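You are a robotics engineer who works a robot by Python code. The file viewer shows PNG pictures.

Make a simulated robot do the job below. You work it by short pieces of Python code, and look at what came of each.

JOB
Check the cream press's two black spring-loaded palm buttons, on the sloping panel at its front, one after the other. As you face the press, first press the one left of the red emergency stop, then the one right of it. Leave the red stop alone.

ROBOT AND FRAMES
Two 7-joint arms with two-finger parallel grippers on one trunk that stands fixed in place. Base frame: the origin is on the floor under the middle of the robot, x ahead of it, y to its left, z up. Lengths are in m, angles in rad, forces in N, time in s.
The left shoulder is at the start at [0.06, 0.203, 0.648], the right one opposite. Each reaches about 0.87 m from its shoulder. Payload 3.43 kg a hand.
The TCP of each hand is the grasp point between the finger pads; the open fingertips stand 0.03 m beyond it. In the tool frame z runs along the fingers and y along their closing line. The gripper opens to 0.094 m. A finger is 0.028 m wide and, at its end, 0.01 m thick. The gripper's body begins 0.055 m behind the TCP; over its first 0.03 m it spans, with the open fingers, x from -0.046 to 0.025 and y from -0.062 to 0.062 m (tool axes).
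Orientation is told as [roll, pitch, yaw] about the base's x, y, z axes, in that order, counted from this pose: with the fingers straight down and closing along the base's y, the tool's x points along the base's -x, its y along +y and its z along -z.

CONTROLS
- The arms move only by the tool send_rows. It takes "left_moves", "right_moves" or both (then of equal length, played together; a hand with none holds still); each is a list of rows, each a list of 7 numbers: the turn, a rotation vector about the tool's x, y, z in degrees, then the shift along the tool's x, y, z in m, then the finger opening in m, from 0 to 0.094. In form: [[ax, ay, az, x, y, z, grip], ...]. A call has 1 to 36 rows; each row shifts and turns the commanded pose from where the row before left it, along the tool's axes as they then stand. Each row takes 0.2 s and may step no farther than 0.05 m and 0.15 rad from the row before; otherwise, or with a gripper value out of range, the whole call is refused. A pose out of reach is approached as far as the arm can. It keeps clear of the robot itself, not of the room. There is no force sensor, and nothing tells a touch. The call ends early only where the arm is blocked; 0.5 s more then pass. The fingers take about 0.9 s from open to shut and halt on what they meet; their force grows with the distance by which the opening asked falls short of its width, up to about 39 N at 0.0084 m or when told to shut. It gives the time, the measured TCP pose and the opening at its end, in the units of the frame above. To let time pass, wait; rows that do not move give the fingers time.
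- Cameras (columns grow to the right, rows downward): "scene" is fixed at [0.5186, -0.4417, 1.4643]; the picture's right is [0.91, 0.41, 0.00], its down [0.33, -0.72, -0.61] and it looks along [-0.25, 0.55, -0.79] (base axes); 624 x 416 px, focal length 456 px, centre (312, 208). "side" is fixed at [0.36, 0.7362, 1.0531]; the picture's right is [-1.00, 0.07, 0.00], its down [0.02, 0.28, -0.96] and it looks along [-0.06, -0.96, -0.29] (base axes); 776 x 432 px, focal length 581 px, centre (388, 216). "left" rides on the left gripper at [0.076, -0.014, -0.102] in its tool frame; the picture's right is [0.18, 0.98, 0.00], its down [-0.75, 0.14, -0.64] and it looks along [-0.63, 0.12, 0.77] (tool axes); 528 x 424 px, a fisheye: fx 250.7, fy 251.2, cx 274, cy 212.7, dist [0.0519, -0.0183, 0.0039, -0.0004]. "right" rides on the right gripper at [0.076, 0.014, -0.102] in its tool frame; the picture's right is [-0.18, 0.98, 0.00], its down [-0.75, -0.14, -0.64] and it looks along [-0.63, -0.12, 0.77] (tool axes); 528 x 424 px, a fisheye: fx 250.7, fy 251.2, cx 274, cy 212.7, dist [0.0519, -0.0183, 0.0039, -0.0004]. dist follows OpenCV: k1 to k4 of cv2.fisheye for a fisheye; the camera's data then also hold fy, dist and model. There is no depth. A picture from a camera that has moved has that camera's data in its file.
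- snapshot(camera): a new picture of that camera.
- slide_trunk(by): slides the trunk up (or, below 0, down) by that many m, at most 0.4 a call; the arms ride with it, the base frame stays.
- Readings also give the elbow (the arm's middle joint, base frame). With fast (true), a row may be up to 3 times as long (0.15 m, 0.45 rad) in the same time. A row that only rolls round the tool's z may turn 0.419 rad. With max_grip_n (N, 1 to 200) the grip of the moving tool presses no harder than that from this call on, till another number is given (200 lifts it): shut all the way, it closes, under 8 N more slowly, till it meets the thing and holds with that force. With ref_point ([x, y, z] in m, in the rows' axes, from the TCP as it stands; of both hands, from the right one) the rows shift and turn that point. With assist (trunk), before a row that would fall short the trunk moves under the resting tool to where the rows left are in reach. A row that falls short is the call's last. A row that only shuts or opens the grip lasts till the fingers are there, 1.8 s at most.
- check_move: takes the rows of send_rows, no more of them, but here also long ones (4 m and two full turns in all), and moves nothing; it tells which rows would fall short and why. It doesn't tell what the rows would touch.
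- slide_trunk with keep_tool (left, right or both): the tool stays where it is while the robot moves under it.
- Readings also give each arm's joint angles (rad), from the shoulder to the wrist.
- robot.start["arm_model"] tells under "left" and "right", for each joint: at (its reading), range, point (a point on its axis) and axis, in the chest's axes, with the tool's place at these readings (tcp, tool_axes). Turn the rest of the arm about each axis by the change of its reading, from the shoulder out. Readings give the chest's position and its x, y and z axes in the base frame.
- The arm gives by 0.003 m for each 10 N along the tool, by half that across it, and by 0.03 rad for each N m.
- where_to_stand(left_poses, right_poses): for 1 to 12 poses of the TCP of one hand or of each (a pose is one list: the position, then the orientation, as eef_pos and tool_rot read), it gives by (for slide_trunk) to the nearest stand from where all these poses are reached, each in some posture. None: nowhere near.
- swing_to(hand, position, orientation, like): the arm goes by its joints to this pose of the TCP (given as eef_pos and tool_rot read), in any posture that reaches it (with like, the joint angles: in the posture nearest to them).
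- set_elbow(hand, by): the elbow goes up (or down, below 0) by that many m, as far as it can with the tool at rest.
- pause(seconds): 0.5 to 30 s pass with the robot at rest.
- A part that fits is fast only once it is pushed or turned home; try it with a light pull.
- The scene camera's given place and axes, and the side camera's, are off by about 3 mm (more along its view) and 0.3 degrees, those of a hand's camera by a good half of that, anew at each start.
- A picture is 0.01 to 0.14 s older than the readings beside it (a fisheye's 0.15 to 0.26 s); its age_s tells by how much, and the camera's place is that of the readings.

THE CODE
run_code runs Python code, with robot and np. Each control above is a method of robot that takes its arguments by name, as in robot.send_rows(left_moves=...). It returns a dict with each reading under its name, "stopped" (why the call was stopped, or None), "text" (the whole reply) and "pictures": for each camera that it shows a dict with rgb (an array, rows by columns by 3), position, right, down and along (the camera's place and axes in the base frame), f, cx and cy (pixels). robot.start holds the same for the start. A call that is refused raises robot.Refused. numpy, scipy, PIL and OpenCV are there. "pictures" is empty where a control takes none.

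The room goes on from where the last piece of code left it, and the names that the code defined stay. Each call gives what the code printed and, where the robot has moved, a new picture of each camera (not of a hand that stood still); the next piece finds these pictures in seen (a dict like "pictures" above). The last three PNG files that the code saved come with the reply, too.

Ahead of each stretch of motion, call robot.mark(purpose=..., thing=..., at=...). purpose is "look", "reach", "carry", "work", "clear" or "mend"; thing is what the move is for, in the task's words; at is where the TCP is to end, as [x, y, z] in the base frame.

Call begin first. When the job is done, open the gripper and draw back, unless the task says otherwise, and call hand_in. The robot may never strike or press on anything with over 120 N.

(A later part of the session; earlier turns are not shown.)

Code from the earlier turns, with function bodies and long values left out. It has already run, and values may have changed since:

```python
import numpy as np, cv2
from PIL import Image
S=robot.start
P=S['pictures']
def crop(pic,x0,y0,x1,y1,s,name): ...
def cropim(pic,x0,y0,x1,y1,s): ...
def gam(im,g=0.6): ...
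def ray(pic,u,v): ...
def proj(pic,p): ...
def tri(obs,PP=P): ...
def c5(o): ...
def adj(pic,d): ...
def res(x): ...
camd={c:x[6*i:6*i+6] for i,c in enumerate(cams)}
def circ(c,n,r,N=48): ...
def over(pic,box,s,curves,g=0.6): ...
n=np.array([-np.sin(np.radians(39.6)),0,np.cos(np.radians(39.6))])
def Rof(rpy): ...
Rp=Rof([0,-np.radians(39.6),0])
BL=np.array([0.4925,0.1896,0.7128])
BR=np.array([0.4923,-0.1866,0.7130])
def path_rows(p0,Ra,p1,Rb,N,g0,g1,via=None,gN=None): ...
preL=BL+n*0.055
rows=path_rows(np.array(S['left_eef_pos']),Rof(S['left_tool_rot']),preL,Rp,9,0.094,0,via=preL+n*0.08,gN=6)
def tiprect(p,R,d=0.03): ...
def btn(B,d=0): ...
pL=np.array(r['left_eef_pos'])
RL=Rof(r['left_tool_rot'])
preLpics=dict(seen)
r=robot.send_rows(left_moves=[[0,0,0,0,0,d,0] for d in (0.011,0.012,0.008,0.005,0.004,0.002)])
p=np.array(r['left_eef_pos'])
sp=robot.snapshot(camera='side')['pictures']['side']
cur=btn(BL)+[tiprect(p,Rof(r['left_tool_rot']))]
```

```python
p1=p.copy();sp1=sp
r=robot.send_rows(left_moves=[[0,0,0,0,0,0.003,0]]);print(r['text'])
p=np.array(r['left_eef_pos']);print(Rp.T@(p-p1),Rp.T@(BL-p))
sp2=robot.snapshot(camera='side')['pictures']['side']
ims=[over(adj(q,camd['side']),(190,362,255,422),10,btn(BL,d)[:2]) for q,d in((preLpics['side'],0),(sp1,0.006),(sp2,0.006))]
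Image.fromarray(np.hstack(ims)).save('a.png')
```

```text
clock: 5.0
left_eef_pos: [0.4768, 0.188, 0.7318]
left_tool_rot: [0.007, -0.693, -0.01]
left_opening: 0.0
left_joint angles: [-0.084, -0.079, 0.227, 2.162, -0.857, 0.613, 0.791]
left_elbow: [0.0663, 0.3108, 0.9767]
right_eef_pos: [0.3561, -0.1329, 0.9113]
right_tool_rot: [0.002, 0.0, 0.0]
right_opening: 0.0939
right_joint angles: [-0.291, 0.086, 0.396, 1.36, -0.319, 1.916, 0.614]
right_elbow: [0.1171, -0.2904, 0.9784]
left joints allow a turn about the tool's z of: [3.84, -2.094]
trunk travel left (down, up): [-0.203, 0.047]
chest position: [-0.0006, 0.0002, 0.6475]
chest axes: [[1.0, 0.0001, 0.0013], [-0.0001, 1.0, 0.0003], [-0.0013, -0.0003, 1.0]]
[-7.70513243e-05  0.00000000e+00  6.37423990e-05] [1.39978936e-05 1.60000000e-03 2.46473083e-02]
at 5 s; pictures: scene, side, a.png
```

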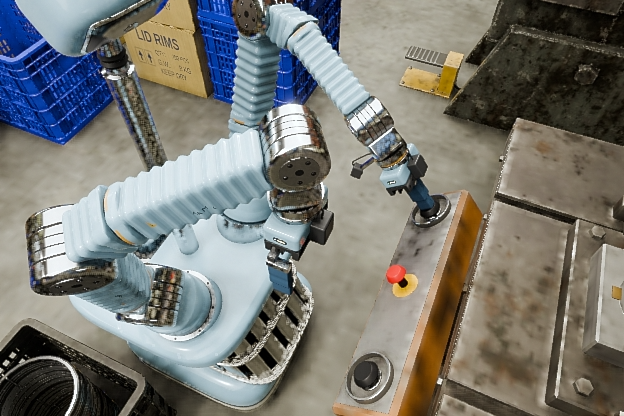

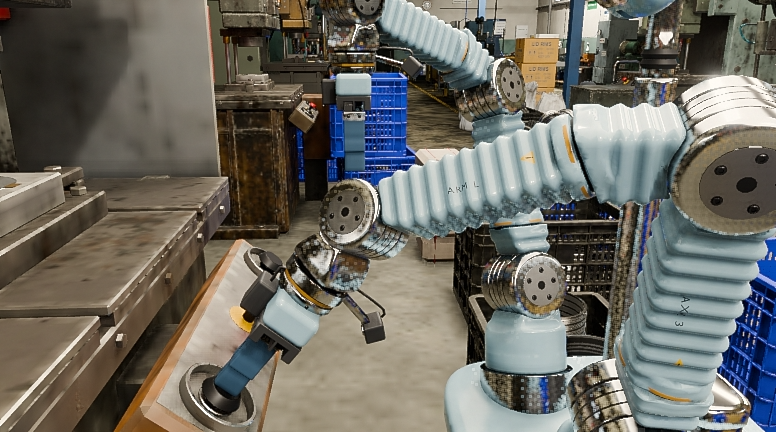

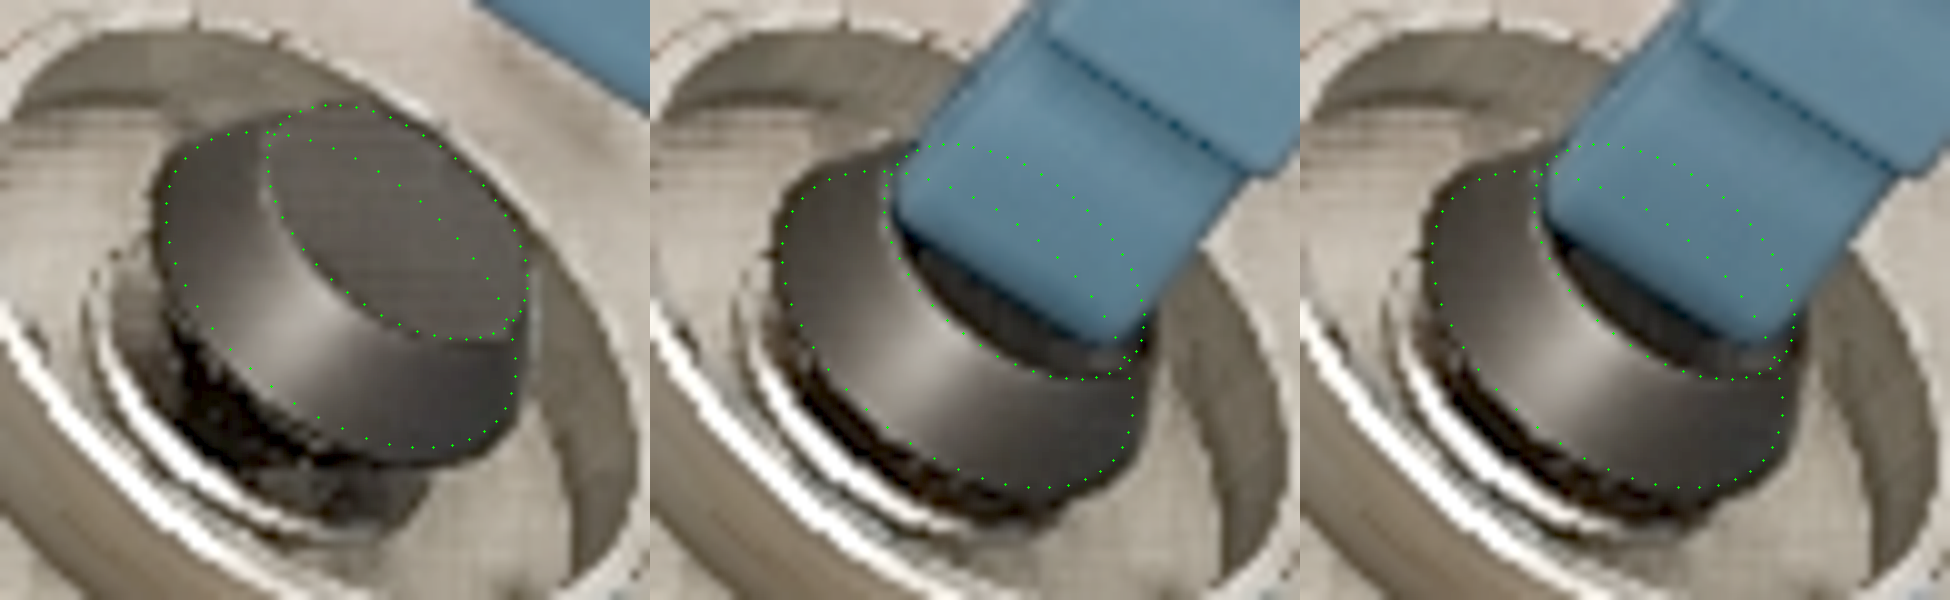

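```python
back=[[0,0,0,0,0,-d,g] for d,g in ((0.012,0),(0.022,0),(0.032,0.02),(0.034,0.05),(0.026,0.08),(0.014,0.094))]
c=robot.check_move(left_moves=back);print(c['text'])
if 'every row is in reach' in c['text']:
    robot.mark(purpose='clear',thing='black palm button left of the red emergency stop',at=(pL+n*(0.14-0.045)).tolist())
    r=robot.send_rows(left_moves=back);print(r['text'])
    sp3=robot.snapshot(camera='side')['pictures']['side']
    ims=[over(adj(q,camd['side']),(190,362,255,422),10,btn(BL,d)[:2]) for q,d in((preLpics['side'],0),(sp3,0))]
    Image.fromarray(np.hstack(ims)).save('a.png')
```

```text
every row is in reach
clock: 6.7
left_eef_pos: [0.3966, 0.1876, 0.8303]
left_tool_rot: [0.008, -0.691, -0.008]
left_opening: 0.0939
left_joint angles: [-0.192, -0.342, 0.276, 2.075, -0.588, 0.948, 0.583]
left_elbow: [-0.0223, 0.3231, 0.9591]
right_eef_pos: [0.3572, -0.1339, 0.9104]
right_tool_rot: [0.0, 0.002, 0.0]
right_opening: 0.0939
right_joint angles: [-0.291, 0.086, 0.396, 1.358, -0.319, 1.918, 0.614]
right_elbow: [0.1156, -0.2887, 0.9792]
left joints allow a turn about the tool's z of: [3.84, -3.316]
trunk travel left (down, up): [-0.203, 0.047]
chest position: [-0.0, 0.0007, 0.6469]
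chest axes: [[1.0, 0.0, -0.0012], [0.0, 1.0, -0.0002], [0.0012, 0.0002, 1.0]]
at 7 s; pictures: scene, left, side, a.png
```

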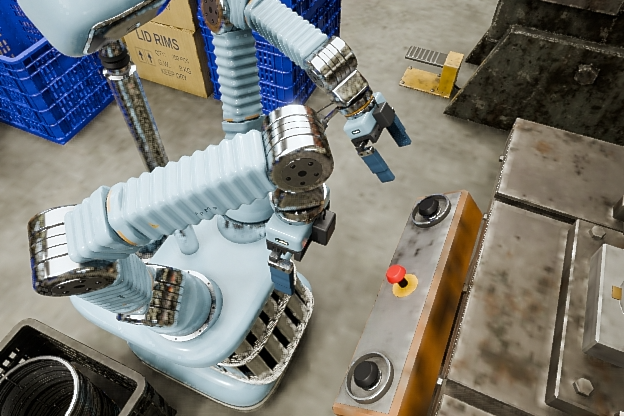

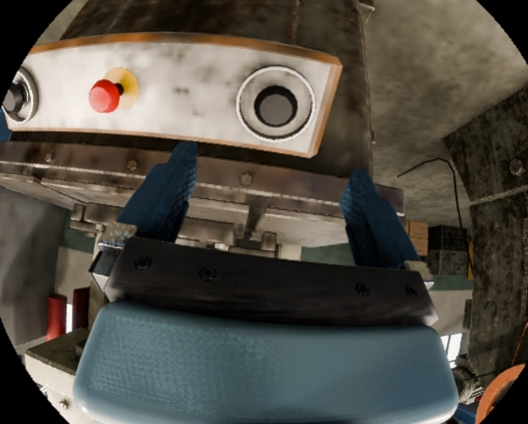

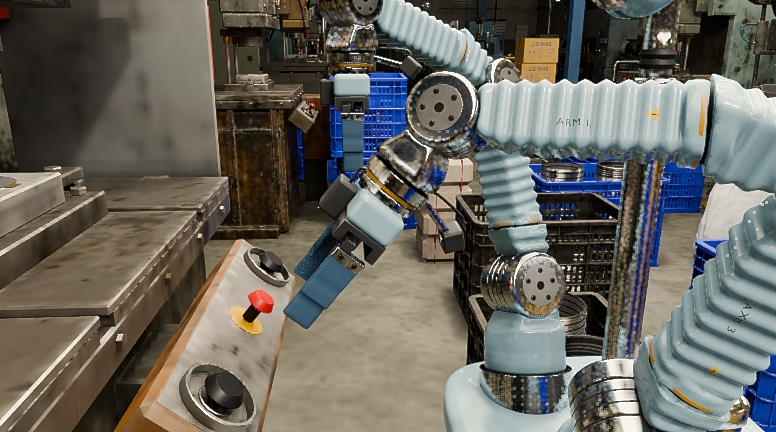

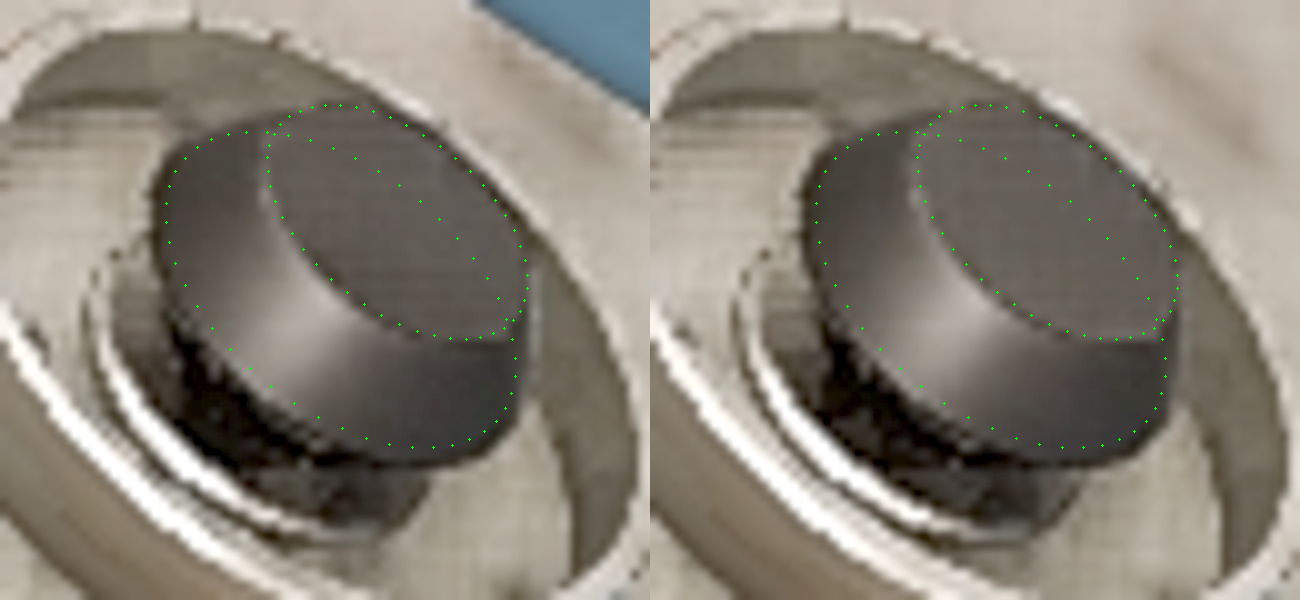

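```python
preR=BR+n*0.055
robot.mark(purpose='reach',thing='black palm button right of the red emergency stop',at=preR.tolist())
rows=path_rows(np.array(S['right_eef_pos']),Rof(S['right_tool_rot']),preR,Rp,9,0.094,0,via=preR+n*0.08,gN=6)
r=robot.send_rows(right_moves=rows);print(r['text'],preR)
pR=np.array(r['right_eef_pos']);RR=Rof(r['right_tool_rot'])
print(RR.T@(BR-pR))
cur=btn(BR)+[tiprect(pR,RR)]
pre_side=robot.snapshot(camera='side')['pictures']['side'];pre_scene=robot.snapshot(camera='scene')['pictures']['scene'];pre_hand=robot.snapshot(camera='right')['pictures']['right']
Image.fromarray(over(adj(pre_side,camd['side']),(232,211,322,291),10,cur)).save('a.png')
Image.fromarray(over(pre_hand,(205,70,345,210),7,cur)).save('b.png')
Image.fromarray(over(adj(pre_scene,camd['scene']),(316,325,406,410),10,cur)).save('c.png')
```

```text
clock: 9.7
left_eef_pos: [0.3967, 0.1876, 0.8301]
left_tool_rot: [0.008, -0.691, -0.007]
left_opening: 0.0939
left_joint angles: [-0.192, -0.342, 0.276, 2.075, -0.588, 0.948, 0.583]
left_elbow: [-0.0223, 0.3231, 0.9591]
right_eef_pos: [0.4569, -0.187, 0.7574]
right_tool_rot: [0.0, -0.693, -0.002]
right_opening: 0.0
right_joint angles: [-0.099, -0.162, 0.251, 2.157, -0.763, 0.688, 0.726]
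right_elbow: [0.0405, -0.3143, 0.9741]
right joints allow a turn about the tool's z of: [4.014, -3.84]
trunk travel left (down, up): [-0.203, 0.047]
chest position: [-0.0001, 0.0006, 0.6469]
chest axes: [[1.0, 0.0, -0.0011], [0.0, 1.0, 0.0], [0.0011, 0.0, 1.0]] [ 0.45724168 -0.1866      0.75537823]
[0.00113114 0.0004708  0.05677305]
at 10 s; pictures: scene, right, side, a.png, b.png, c.png
```

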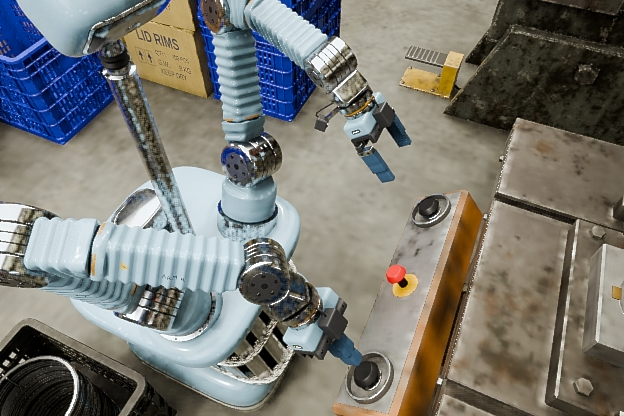

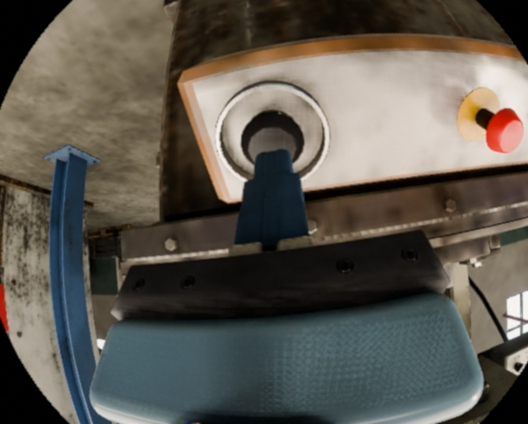

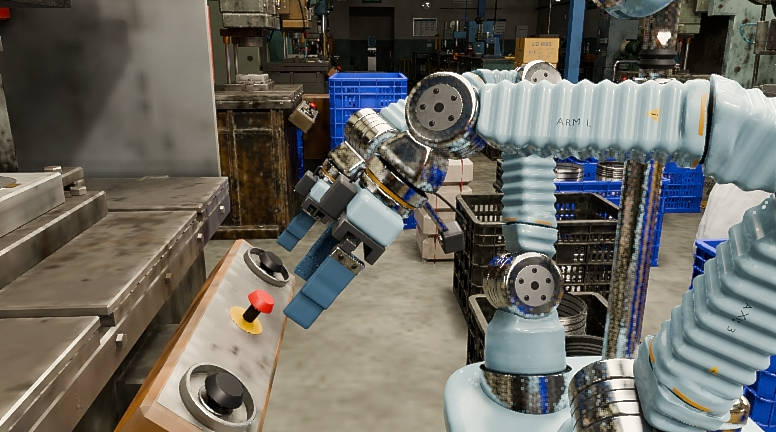

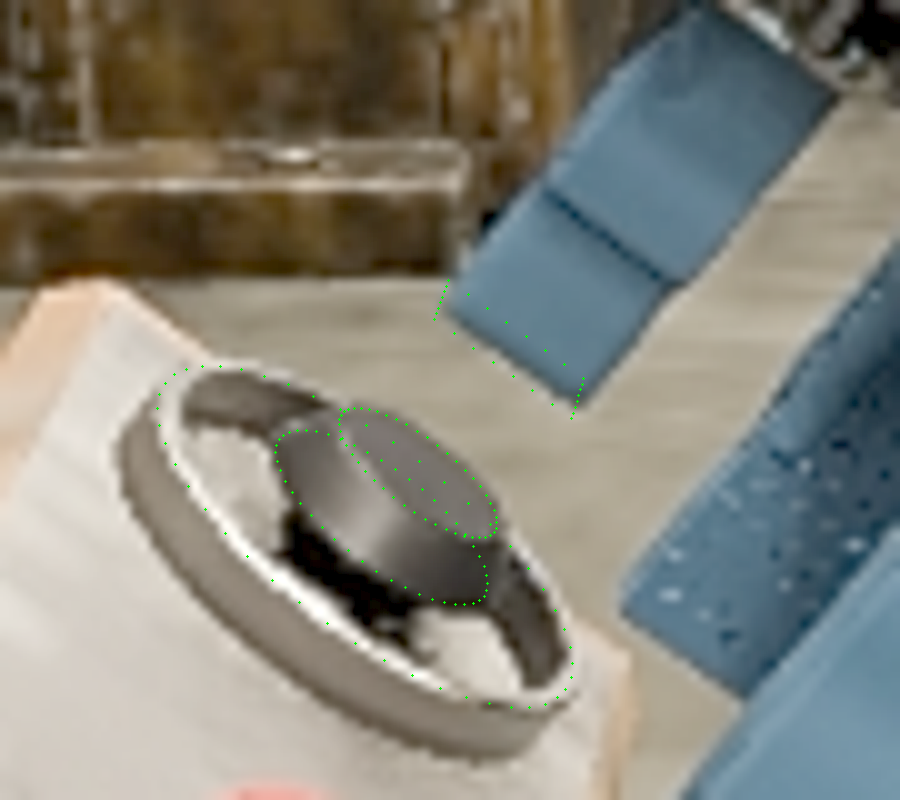

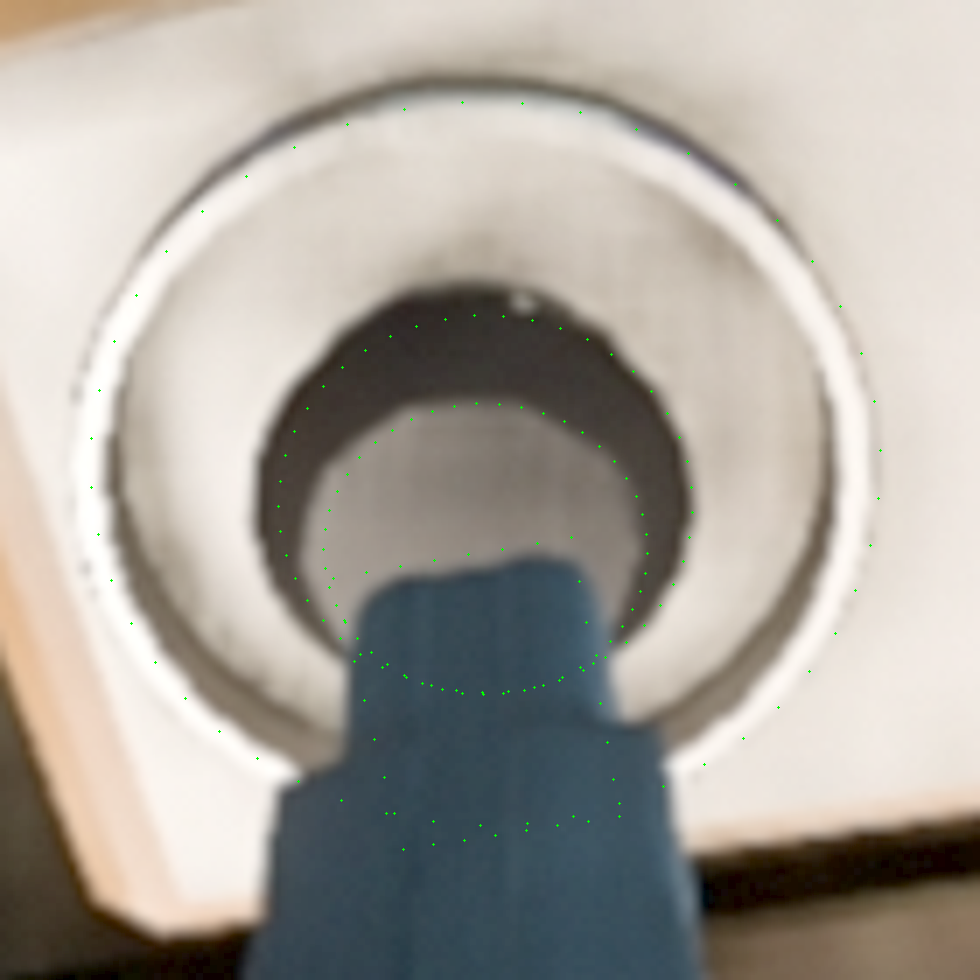

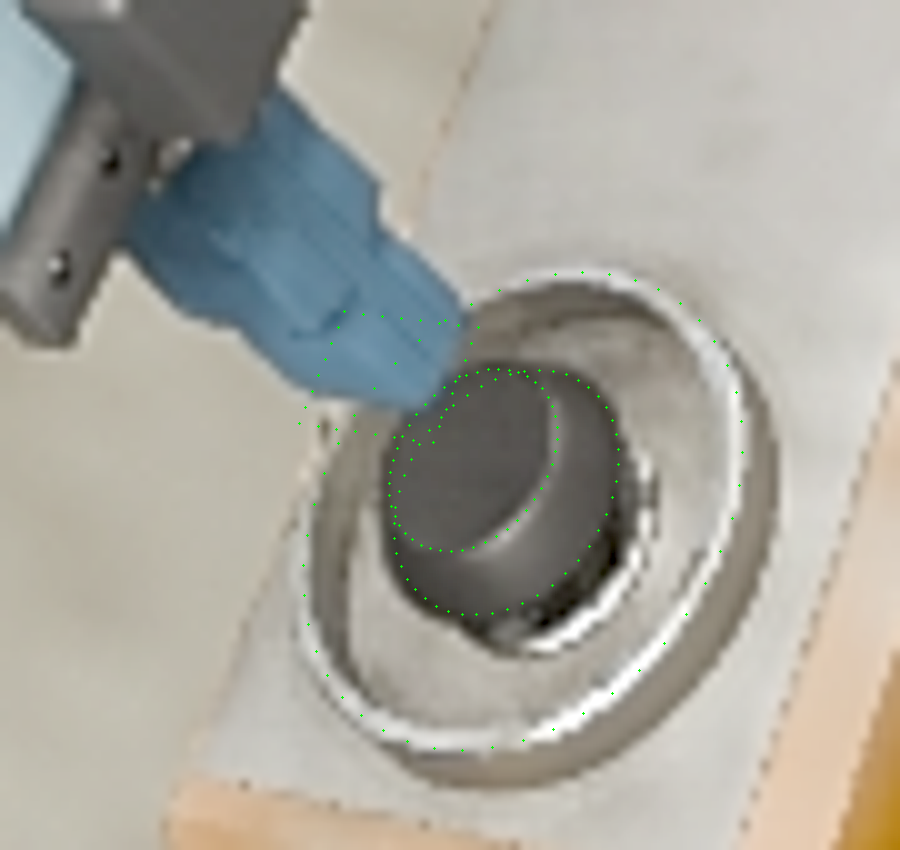

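```python
robot.mark(purpose='work',thing='black palm button right of the red emergency stop',at=(BR+n*0.0247).tolist())
r=robot.send_rows(right_moves=[[0,0,0,0,0,d,0] for d in (0.011,0.012,0.007,0.005,0.0035,0.002)]);print(r['text'])
p=np.array(r['right_eef_pos']);print(Rp.T@(p-pR),Rp.T@(BR-p))
s1=robot.snapshot(camera='side')['pictures']['side'];s2=robot.snapshot(camera='scene')['pictures']['scene']
a=[over(adj(q,camd['side']),(242,236,297,286),12,btn(BR,d)[:2]) for q,d in((pre_side,0),(s1,0.006))]
b=[over(adj(q,camd['scene']),(340,350,395,400),12,btn(BR,d)[:2]) for q,d in((pre_scene,0),(s2,0.006))]
Image.fromarray(np.vstack([np.hstack(a),np.hstack(b)])).save('a.png')
```

```text
clock: 11.1
left_eef_pos: [0.3947, 0.188, 0.8307]
left_tool_rot: [0.009, -0.693, -0.009]
left_opening: 0.0939
left_joint angles: [-0.192, -0.342, 0.276, 2.077, -0.588, 0.946, 0.583]
left_elbow: [-0.0223, 0.3231, 0.9591]
right_eef_pos: [0.4786, -0.1877, 0.7323]
right_tool_rot: [-0.002, -0.696, 0.0]
right_opening: 0.0
right_joint angles: [-0.068, -0.079, 0.248, 2.161, -0.862, 0.613, 0.808]
right_elbow: [0.067, -0.3102, 0.9749]
right joints allow a turn about the tool's z of: [2.094, -3.84]
trunk travel left (down, up): [-0.203, 0.047]
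chest position: [-0.0005, 0.0001, 0.6478]
chest axes: [[1.0, -0.0001, 0.0006], [0.0001, 1.0, -0.0004], [-0.0006, 0.0004, 1.0]]
[-0.0007208  -0.0007      0.03317198] [0.00174625 0.0011     0.02360361]
at 11 s; pictures: scene, right, side, a.png
```

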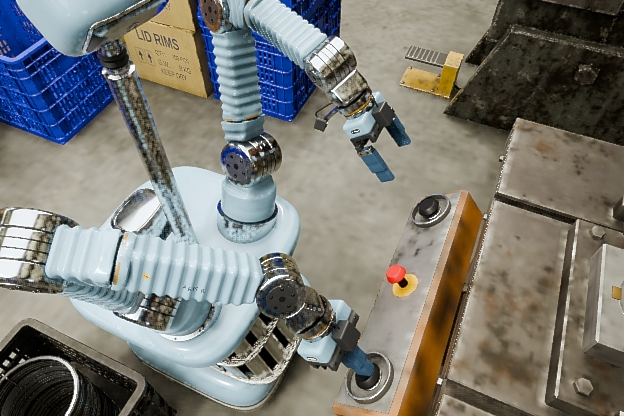

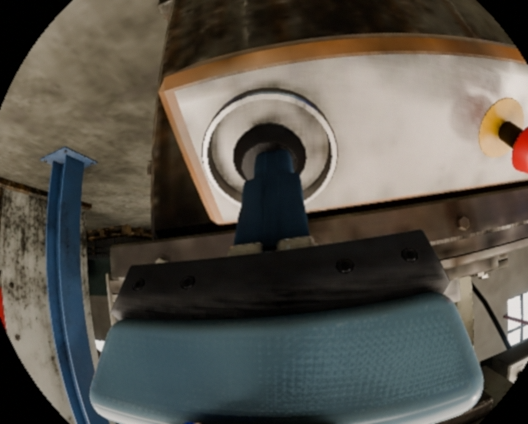

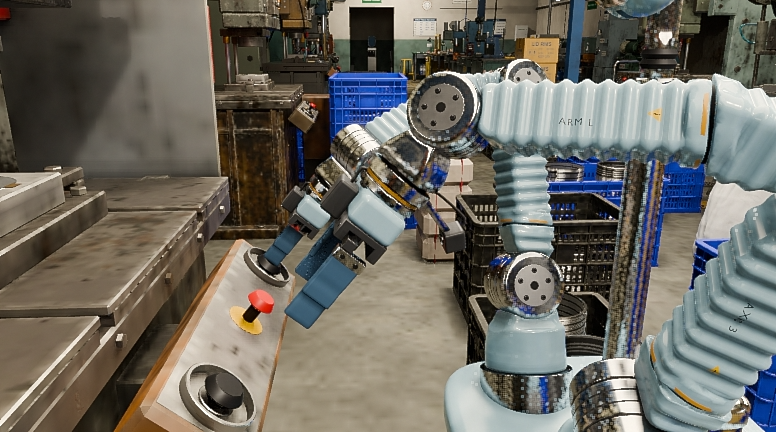

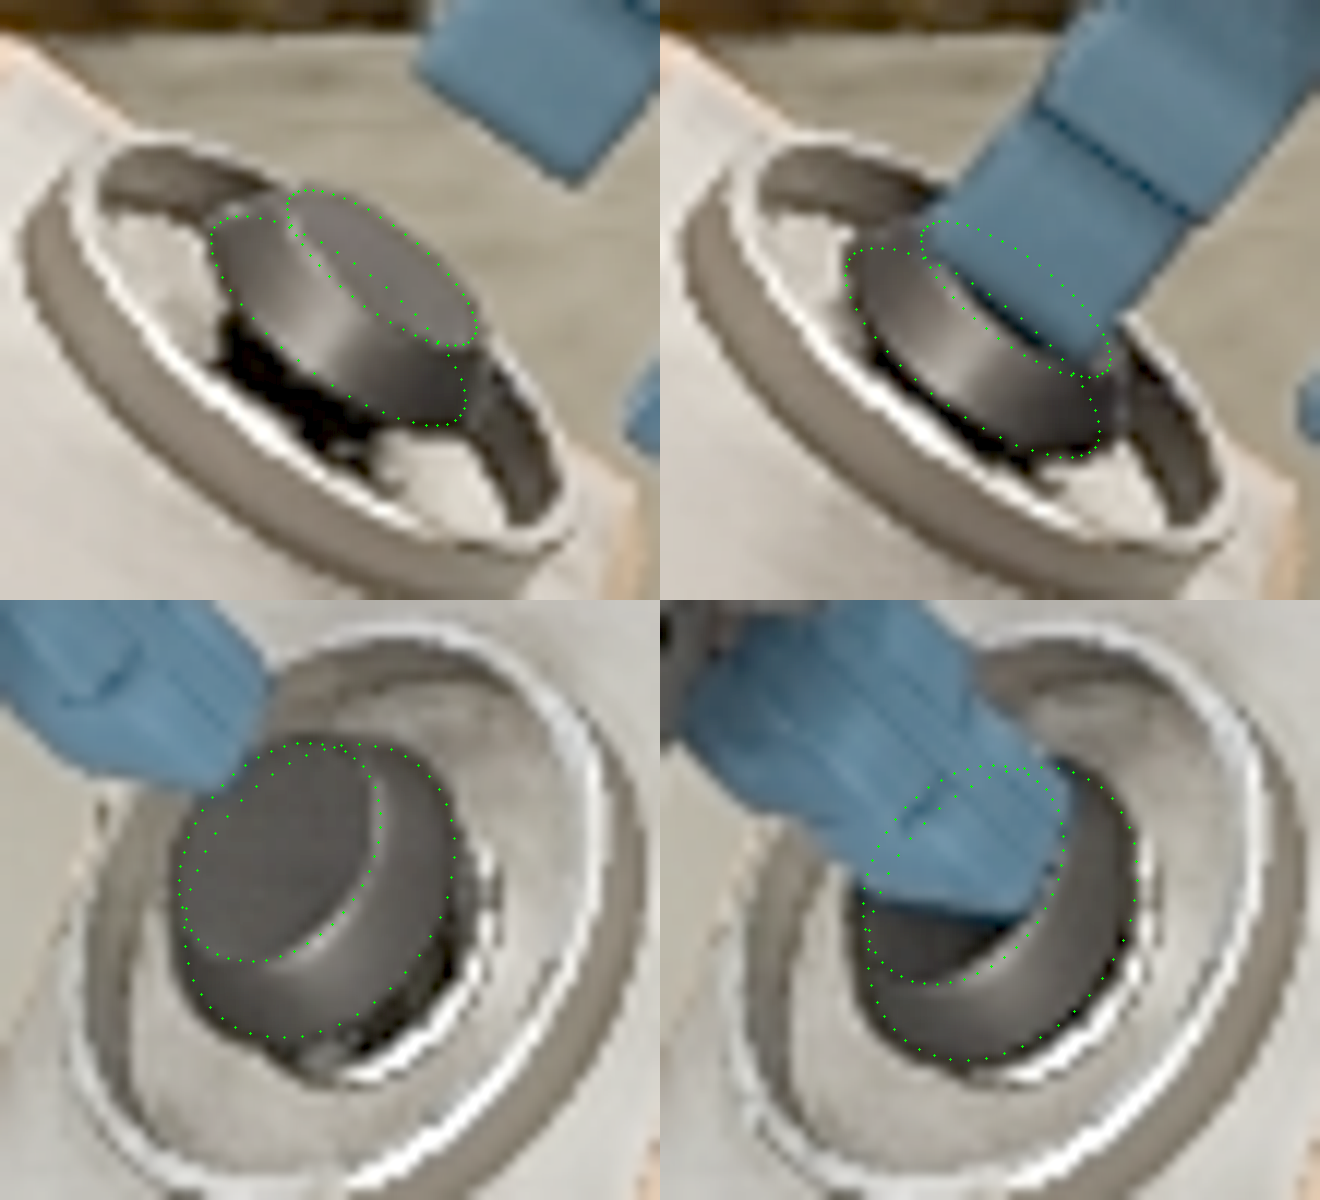

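```python
c=robot.check_move(right_moves=back);print(c['text'])
if 'every row is in reach' in c['text']:
    robot.mark(purpose='clear',thing='black palm button right of the red emergency stop',at=(pR+n*(0.14-0.0405)).tolist())
    r=robot.send_rows(right_moves=back);print(r['text'])
    s3=robot.snapshot(camera='side')['pictures']['side'];s4=robot.snapshot(camera='scene')['pictures']['scene']
    Image.fromarray(np.hstack([over(adj(q,camd['side']),(170,232,300,432),5,btn(BR)[:1]+btn(BL)[:1]) for q in (P['side'],s3)])).save('a.png')
    Image.fromarray(np.hstack([over(adj(q,camd['scene']),(335,185,465,410),5,btn(BR)[:1]+btn(BL)[:1]) for q in (P['scene'],s4)])).save('b.png')
```

```text
every row is in reach
clock: 12.9
left_eef_pos: [0.3965, 0.1877, 0.8307]
left_tool_rot: [0.009, -0.69, -0.008]
left_opening: 0.0939
left_joint angles: [-0.192, -0.342, 0.276, 2.075, -0.588, 0.948, 0.583]
left_elbow: [-0.0223, 0.3231, 0.9591]
right_eef_pos: [0.3936, -0.186, 0.8334]
right_tool_rot: [-0.003, -0.689, 0.0]
right_opening: 0.0934
right_joint angles: [-0.182, -0.347, 0.29, 2.072, -0.579, 0.956, 0.586]
right_elbow: [-0.0238, -0.3212, 0.9587]
right joints allow a turn about the tool's z of: [3.316, -3.84]
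trunk travel left (down, up): [-0.203, 0.047]
chest position: [0.0016, -0.0006, 0.6473]
chest axes: [[1.0, 0.0, -0.0008], [0.0, 1.0, 0.0], [0.0008, 0.0, 1.0]]
at 13 s; pictures: scene, right, side, a.png, b.png
```

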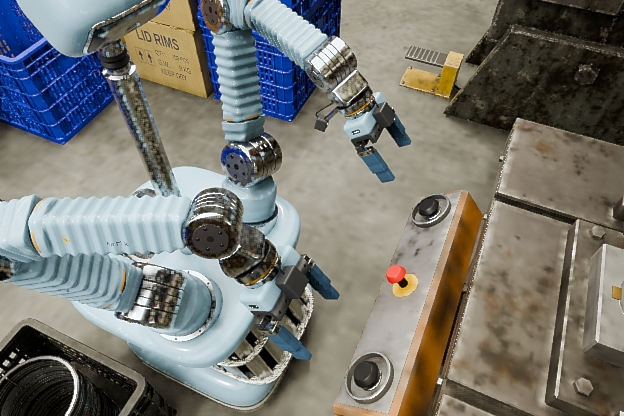

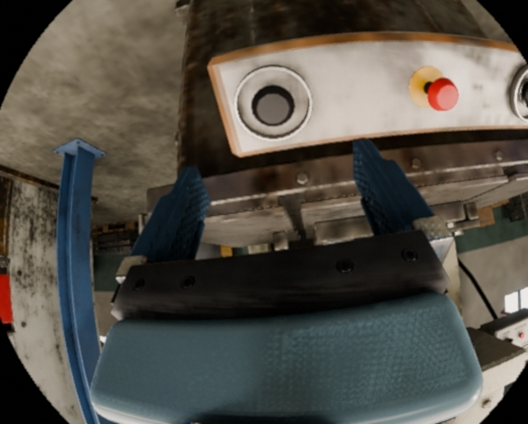

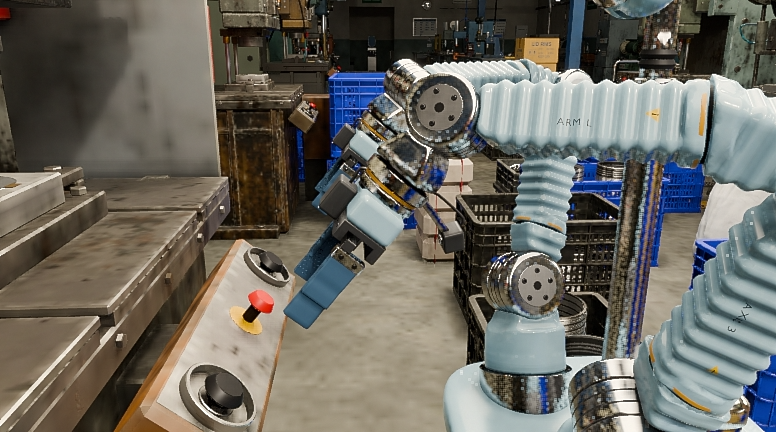

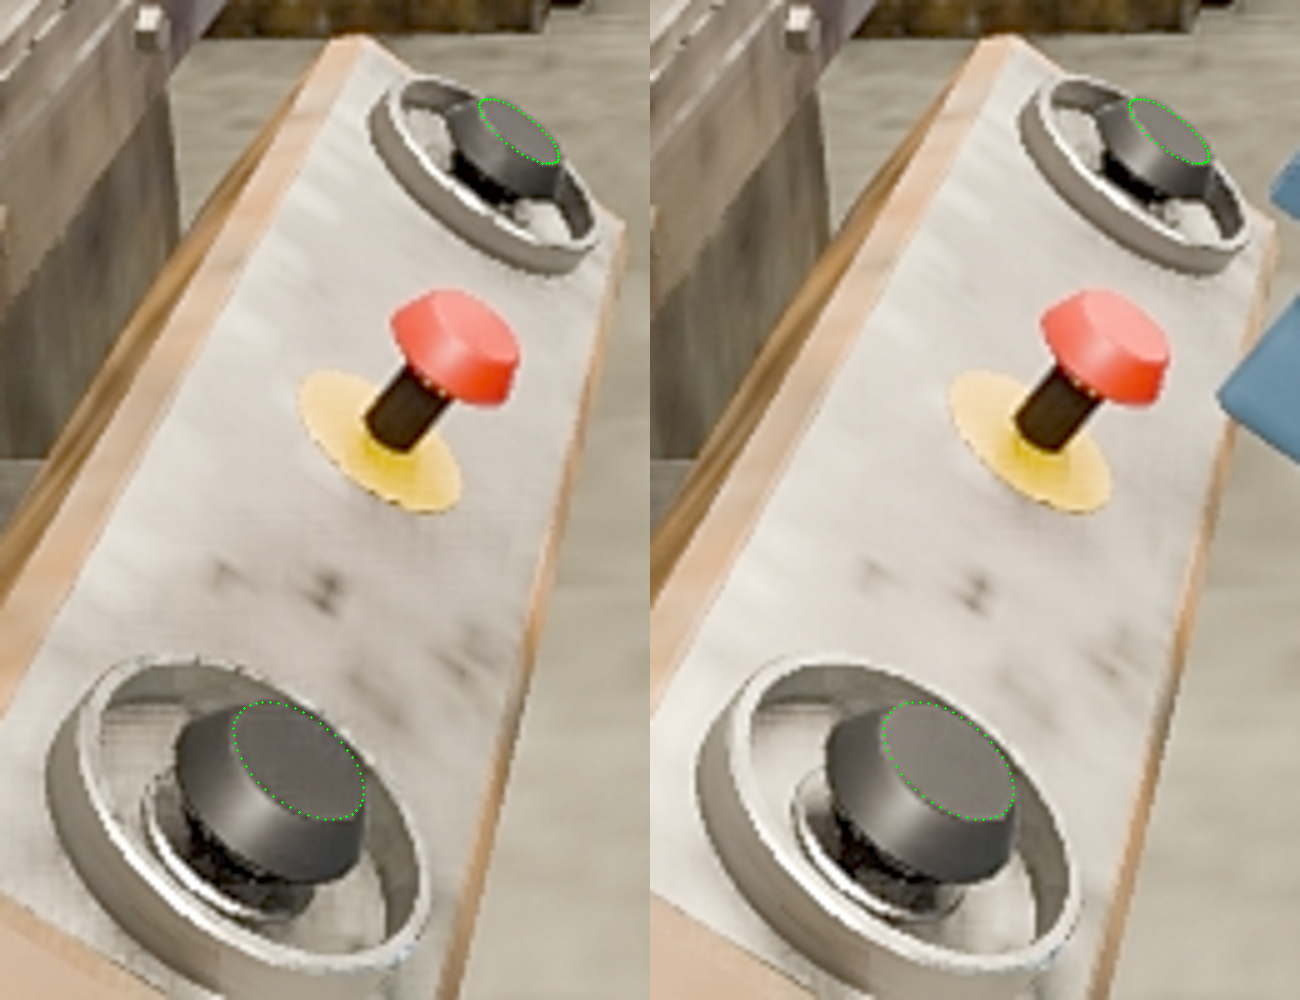

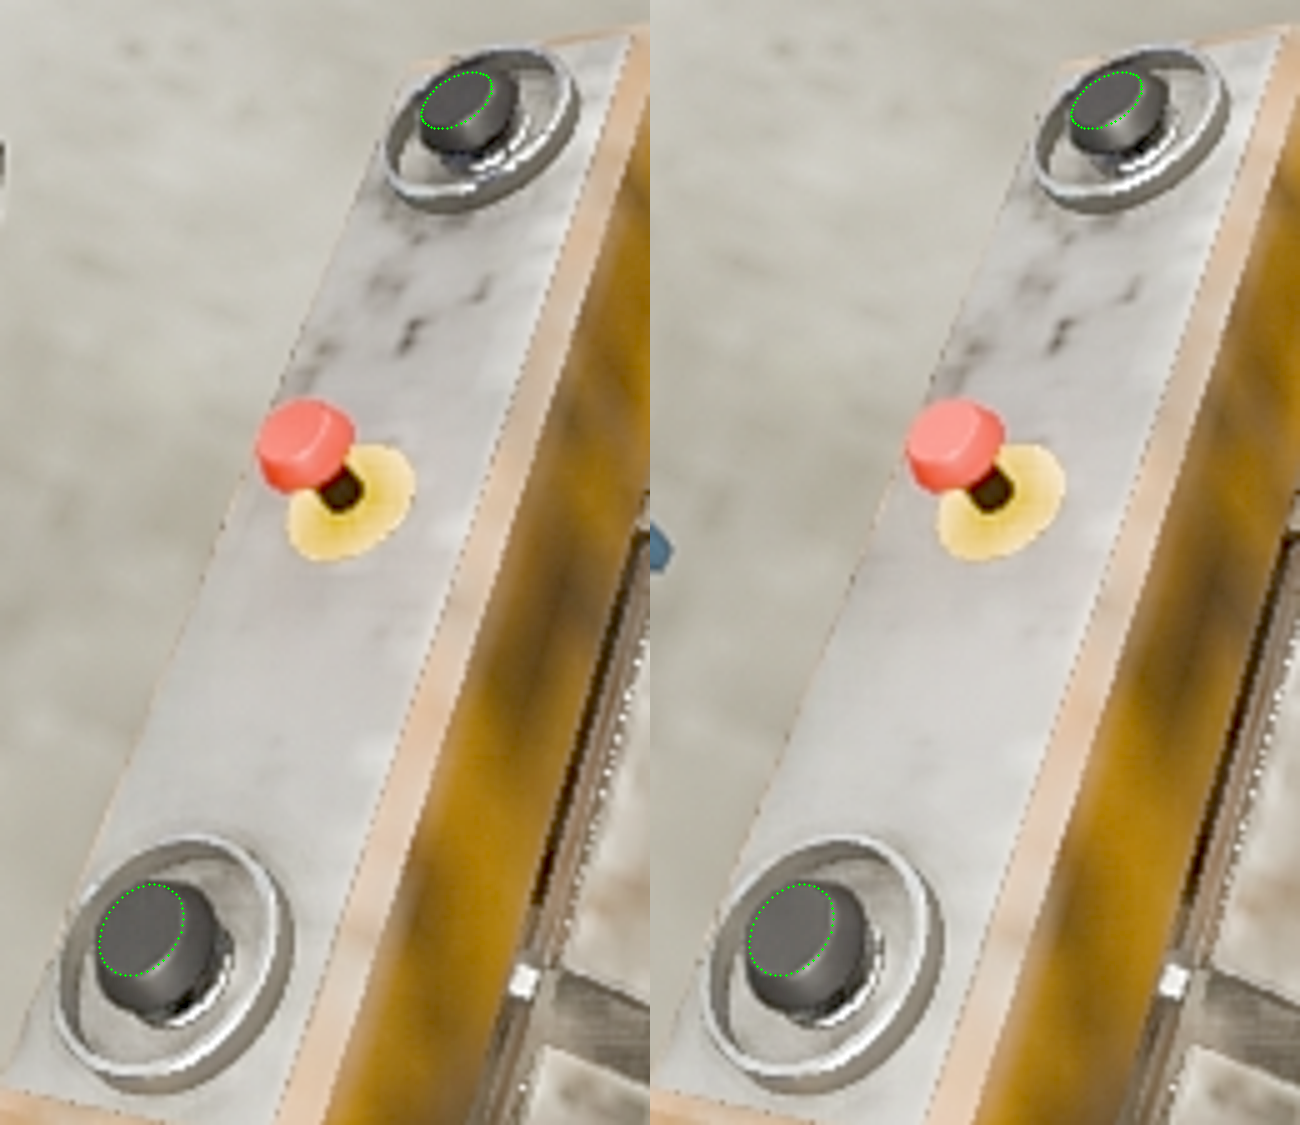

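Request:
hand_in()

```text
Handed in.
```

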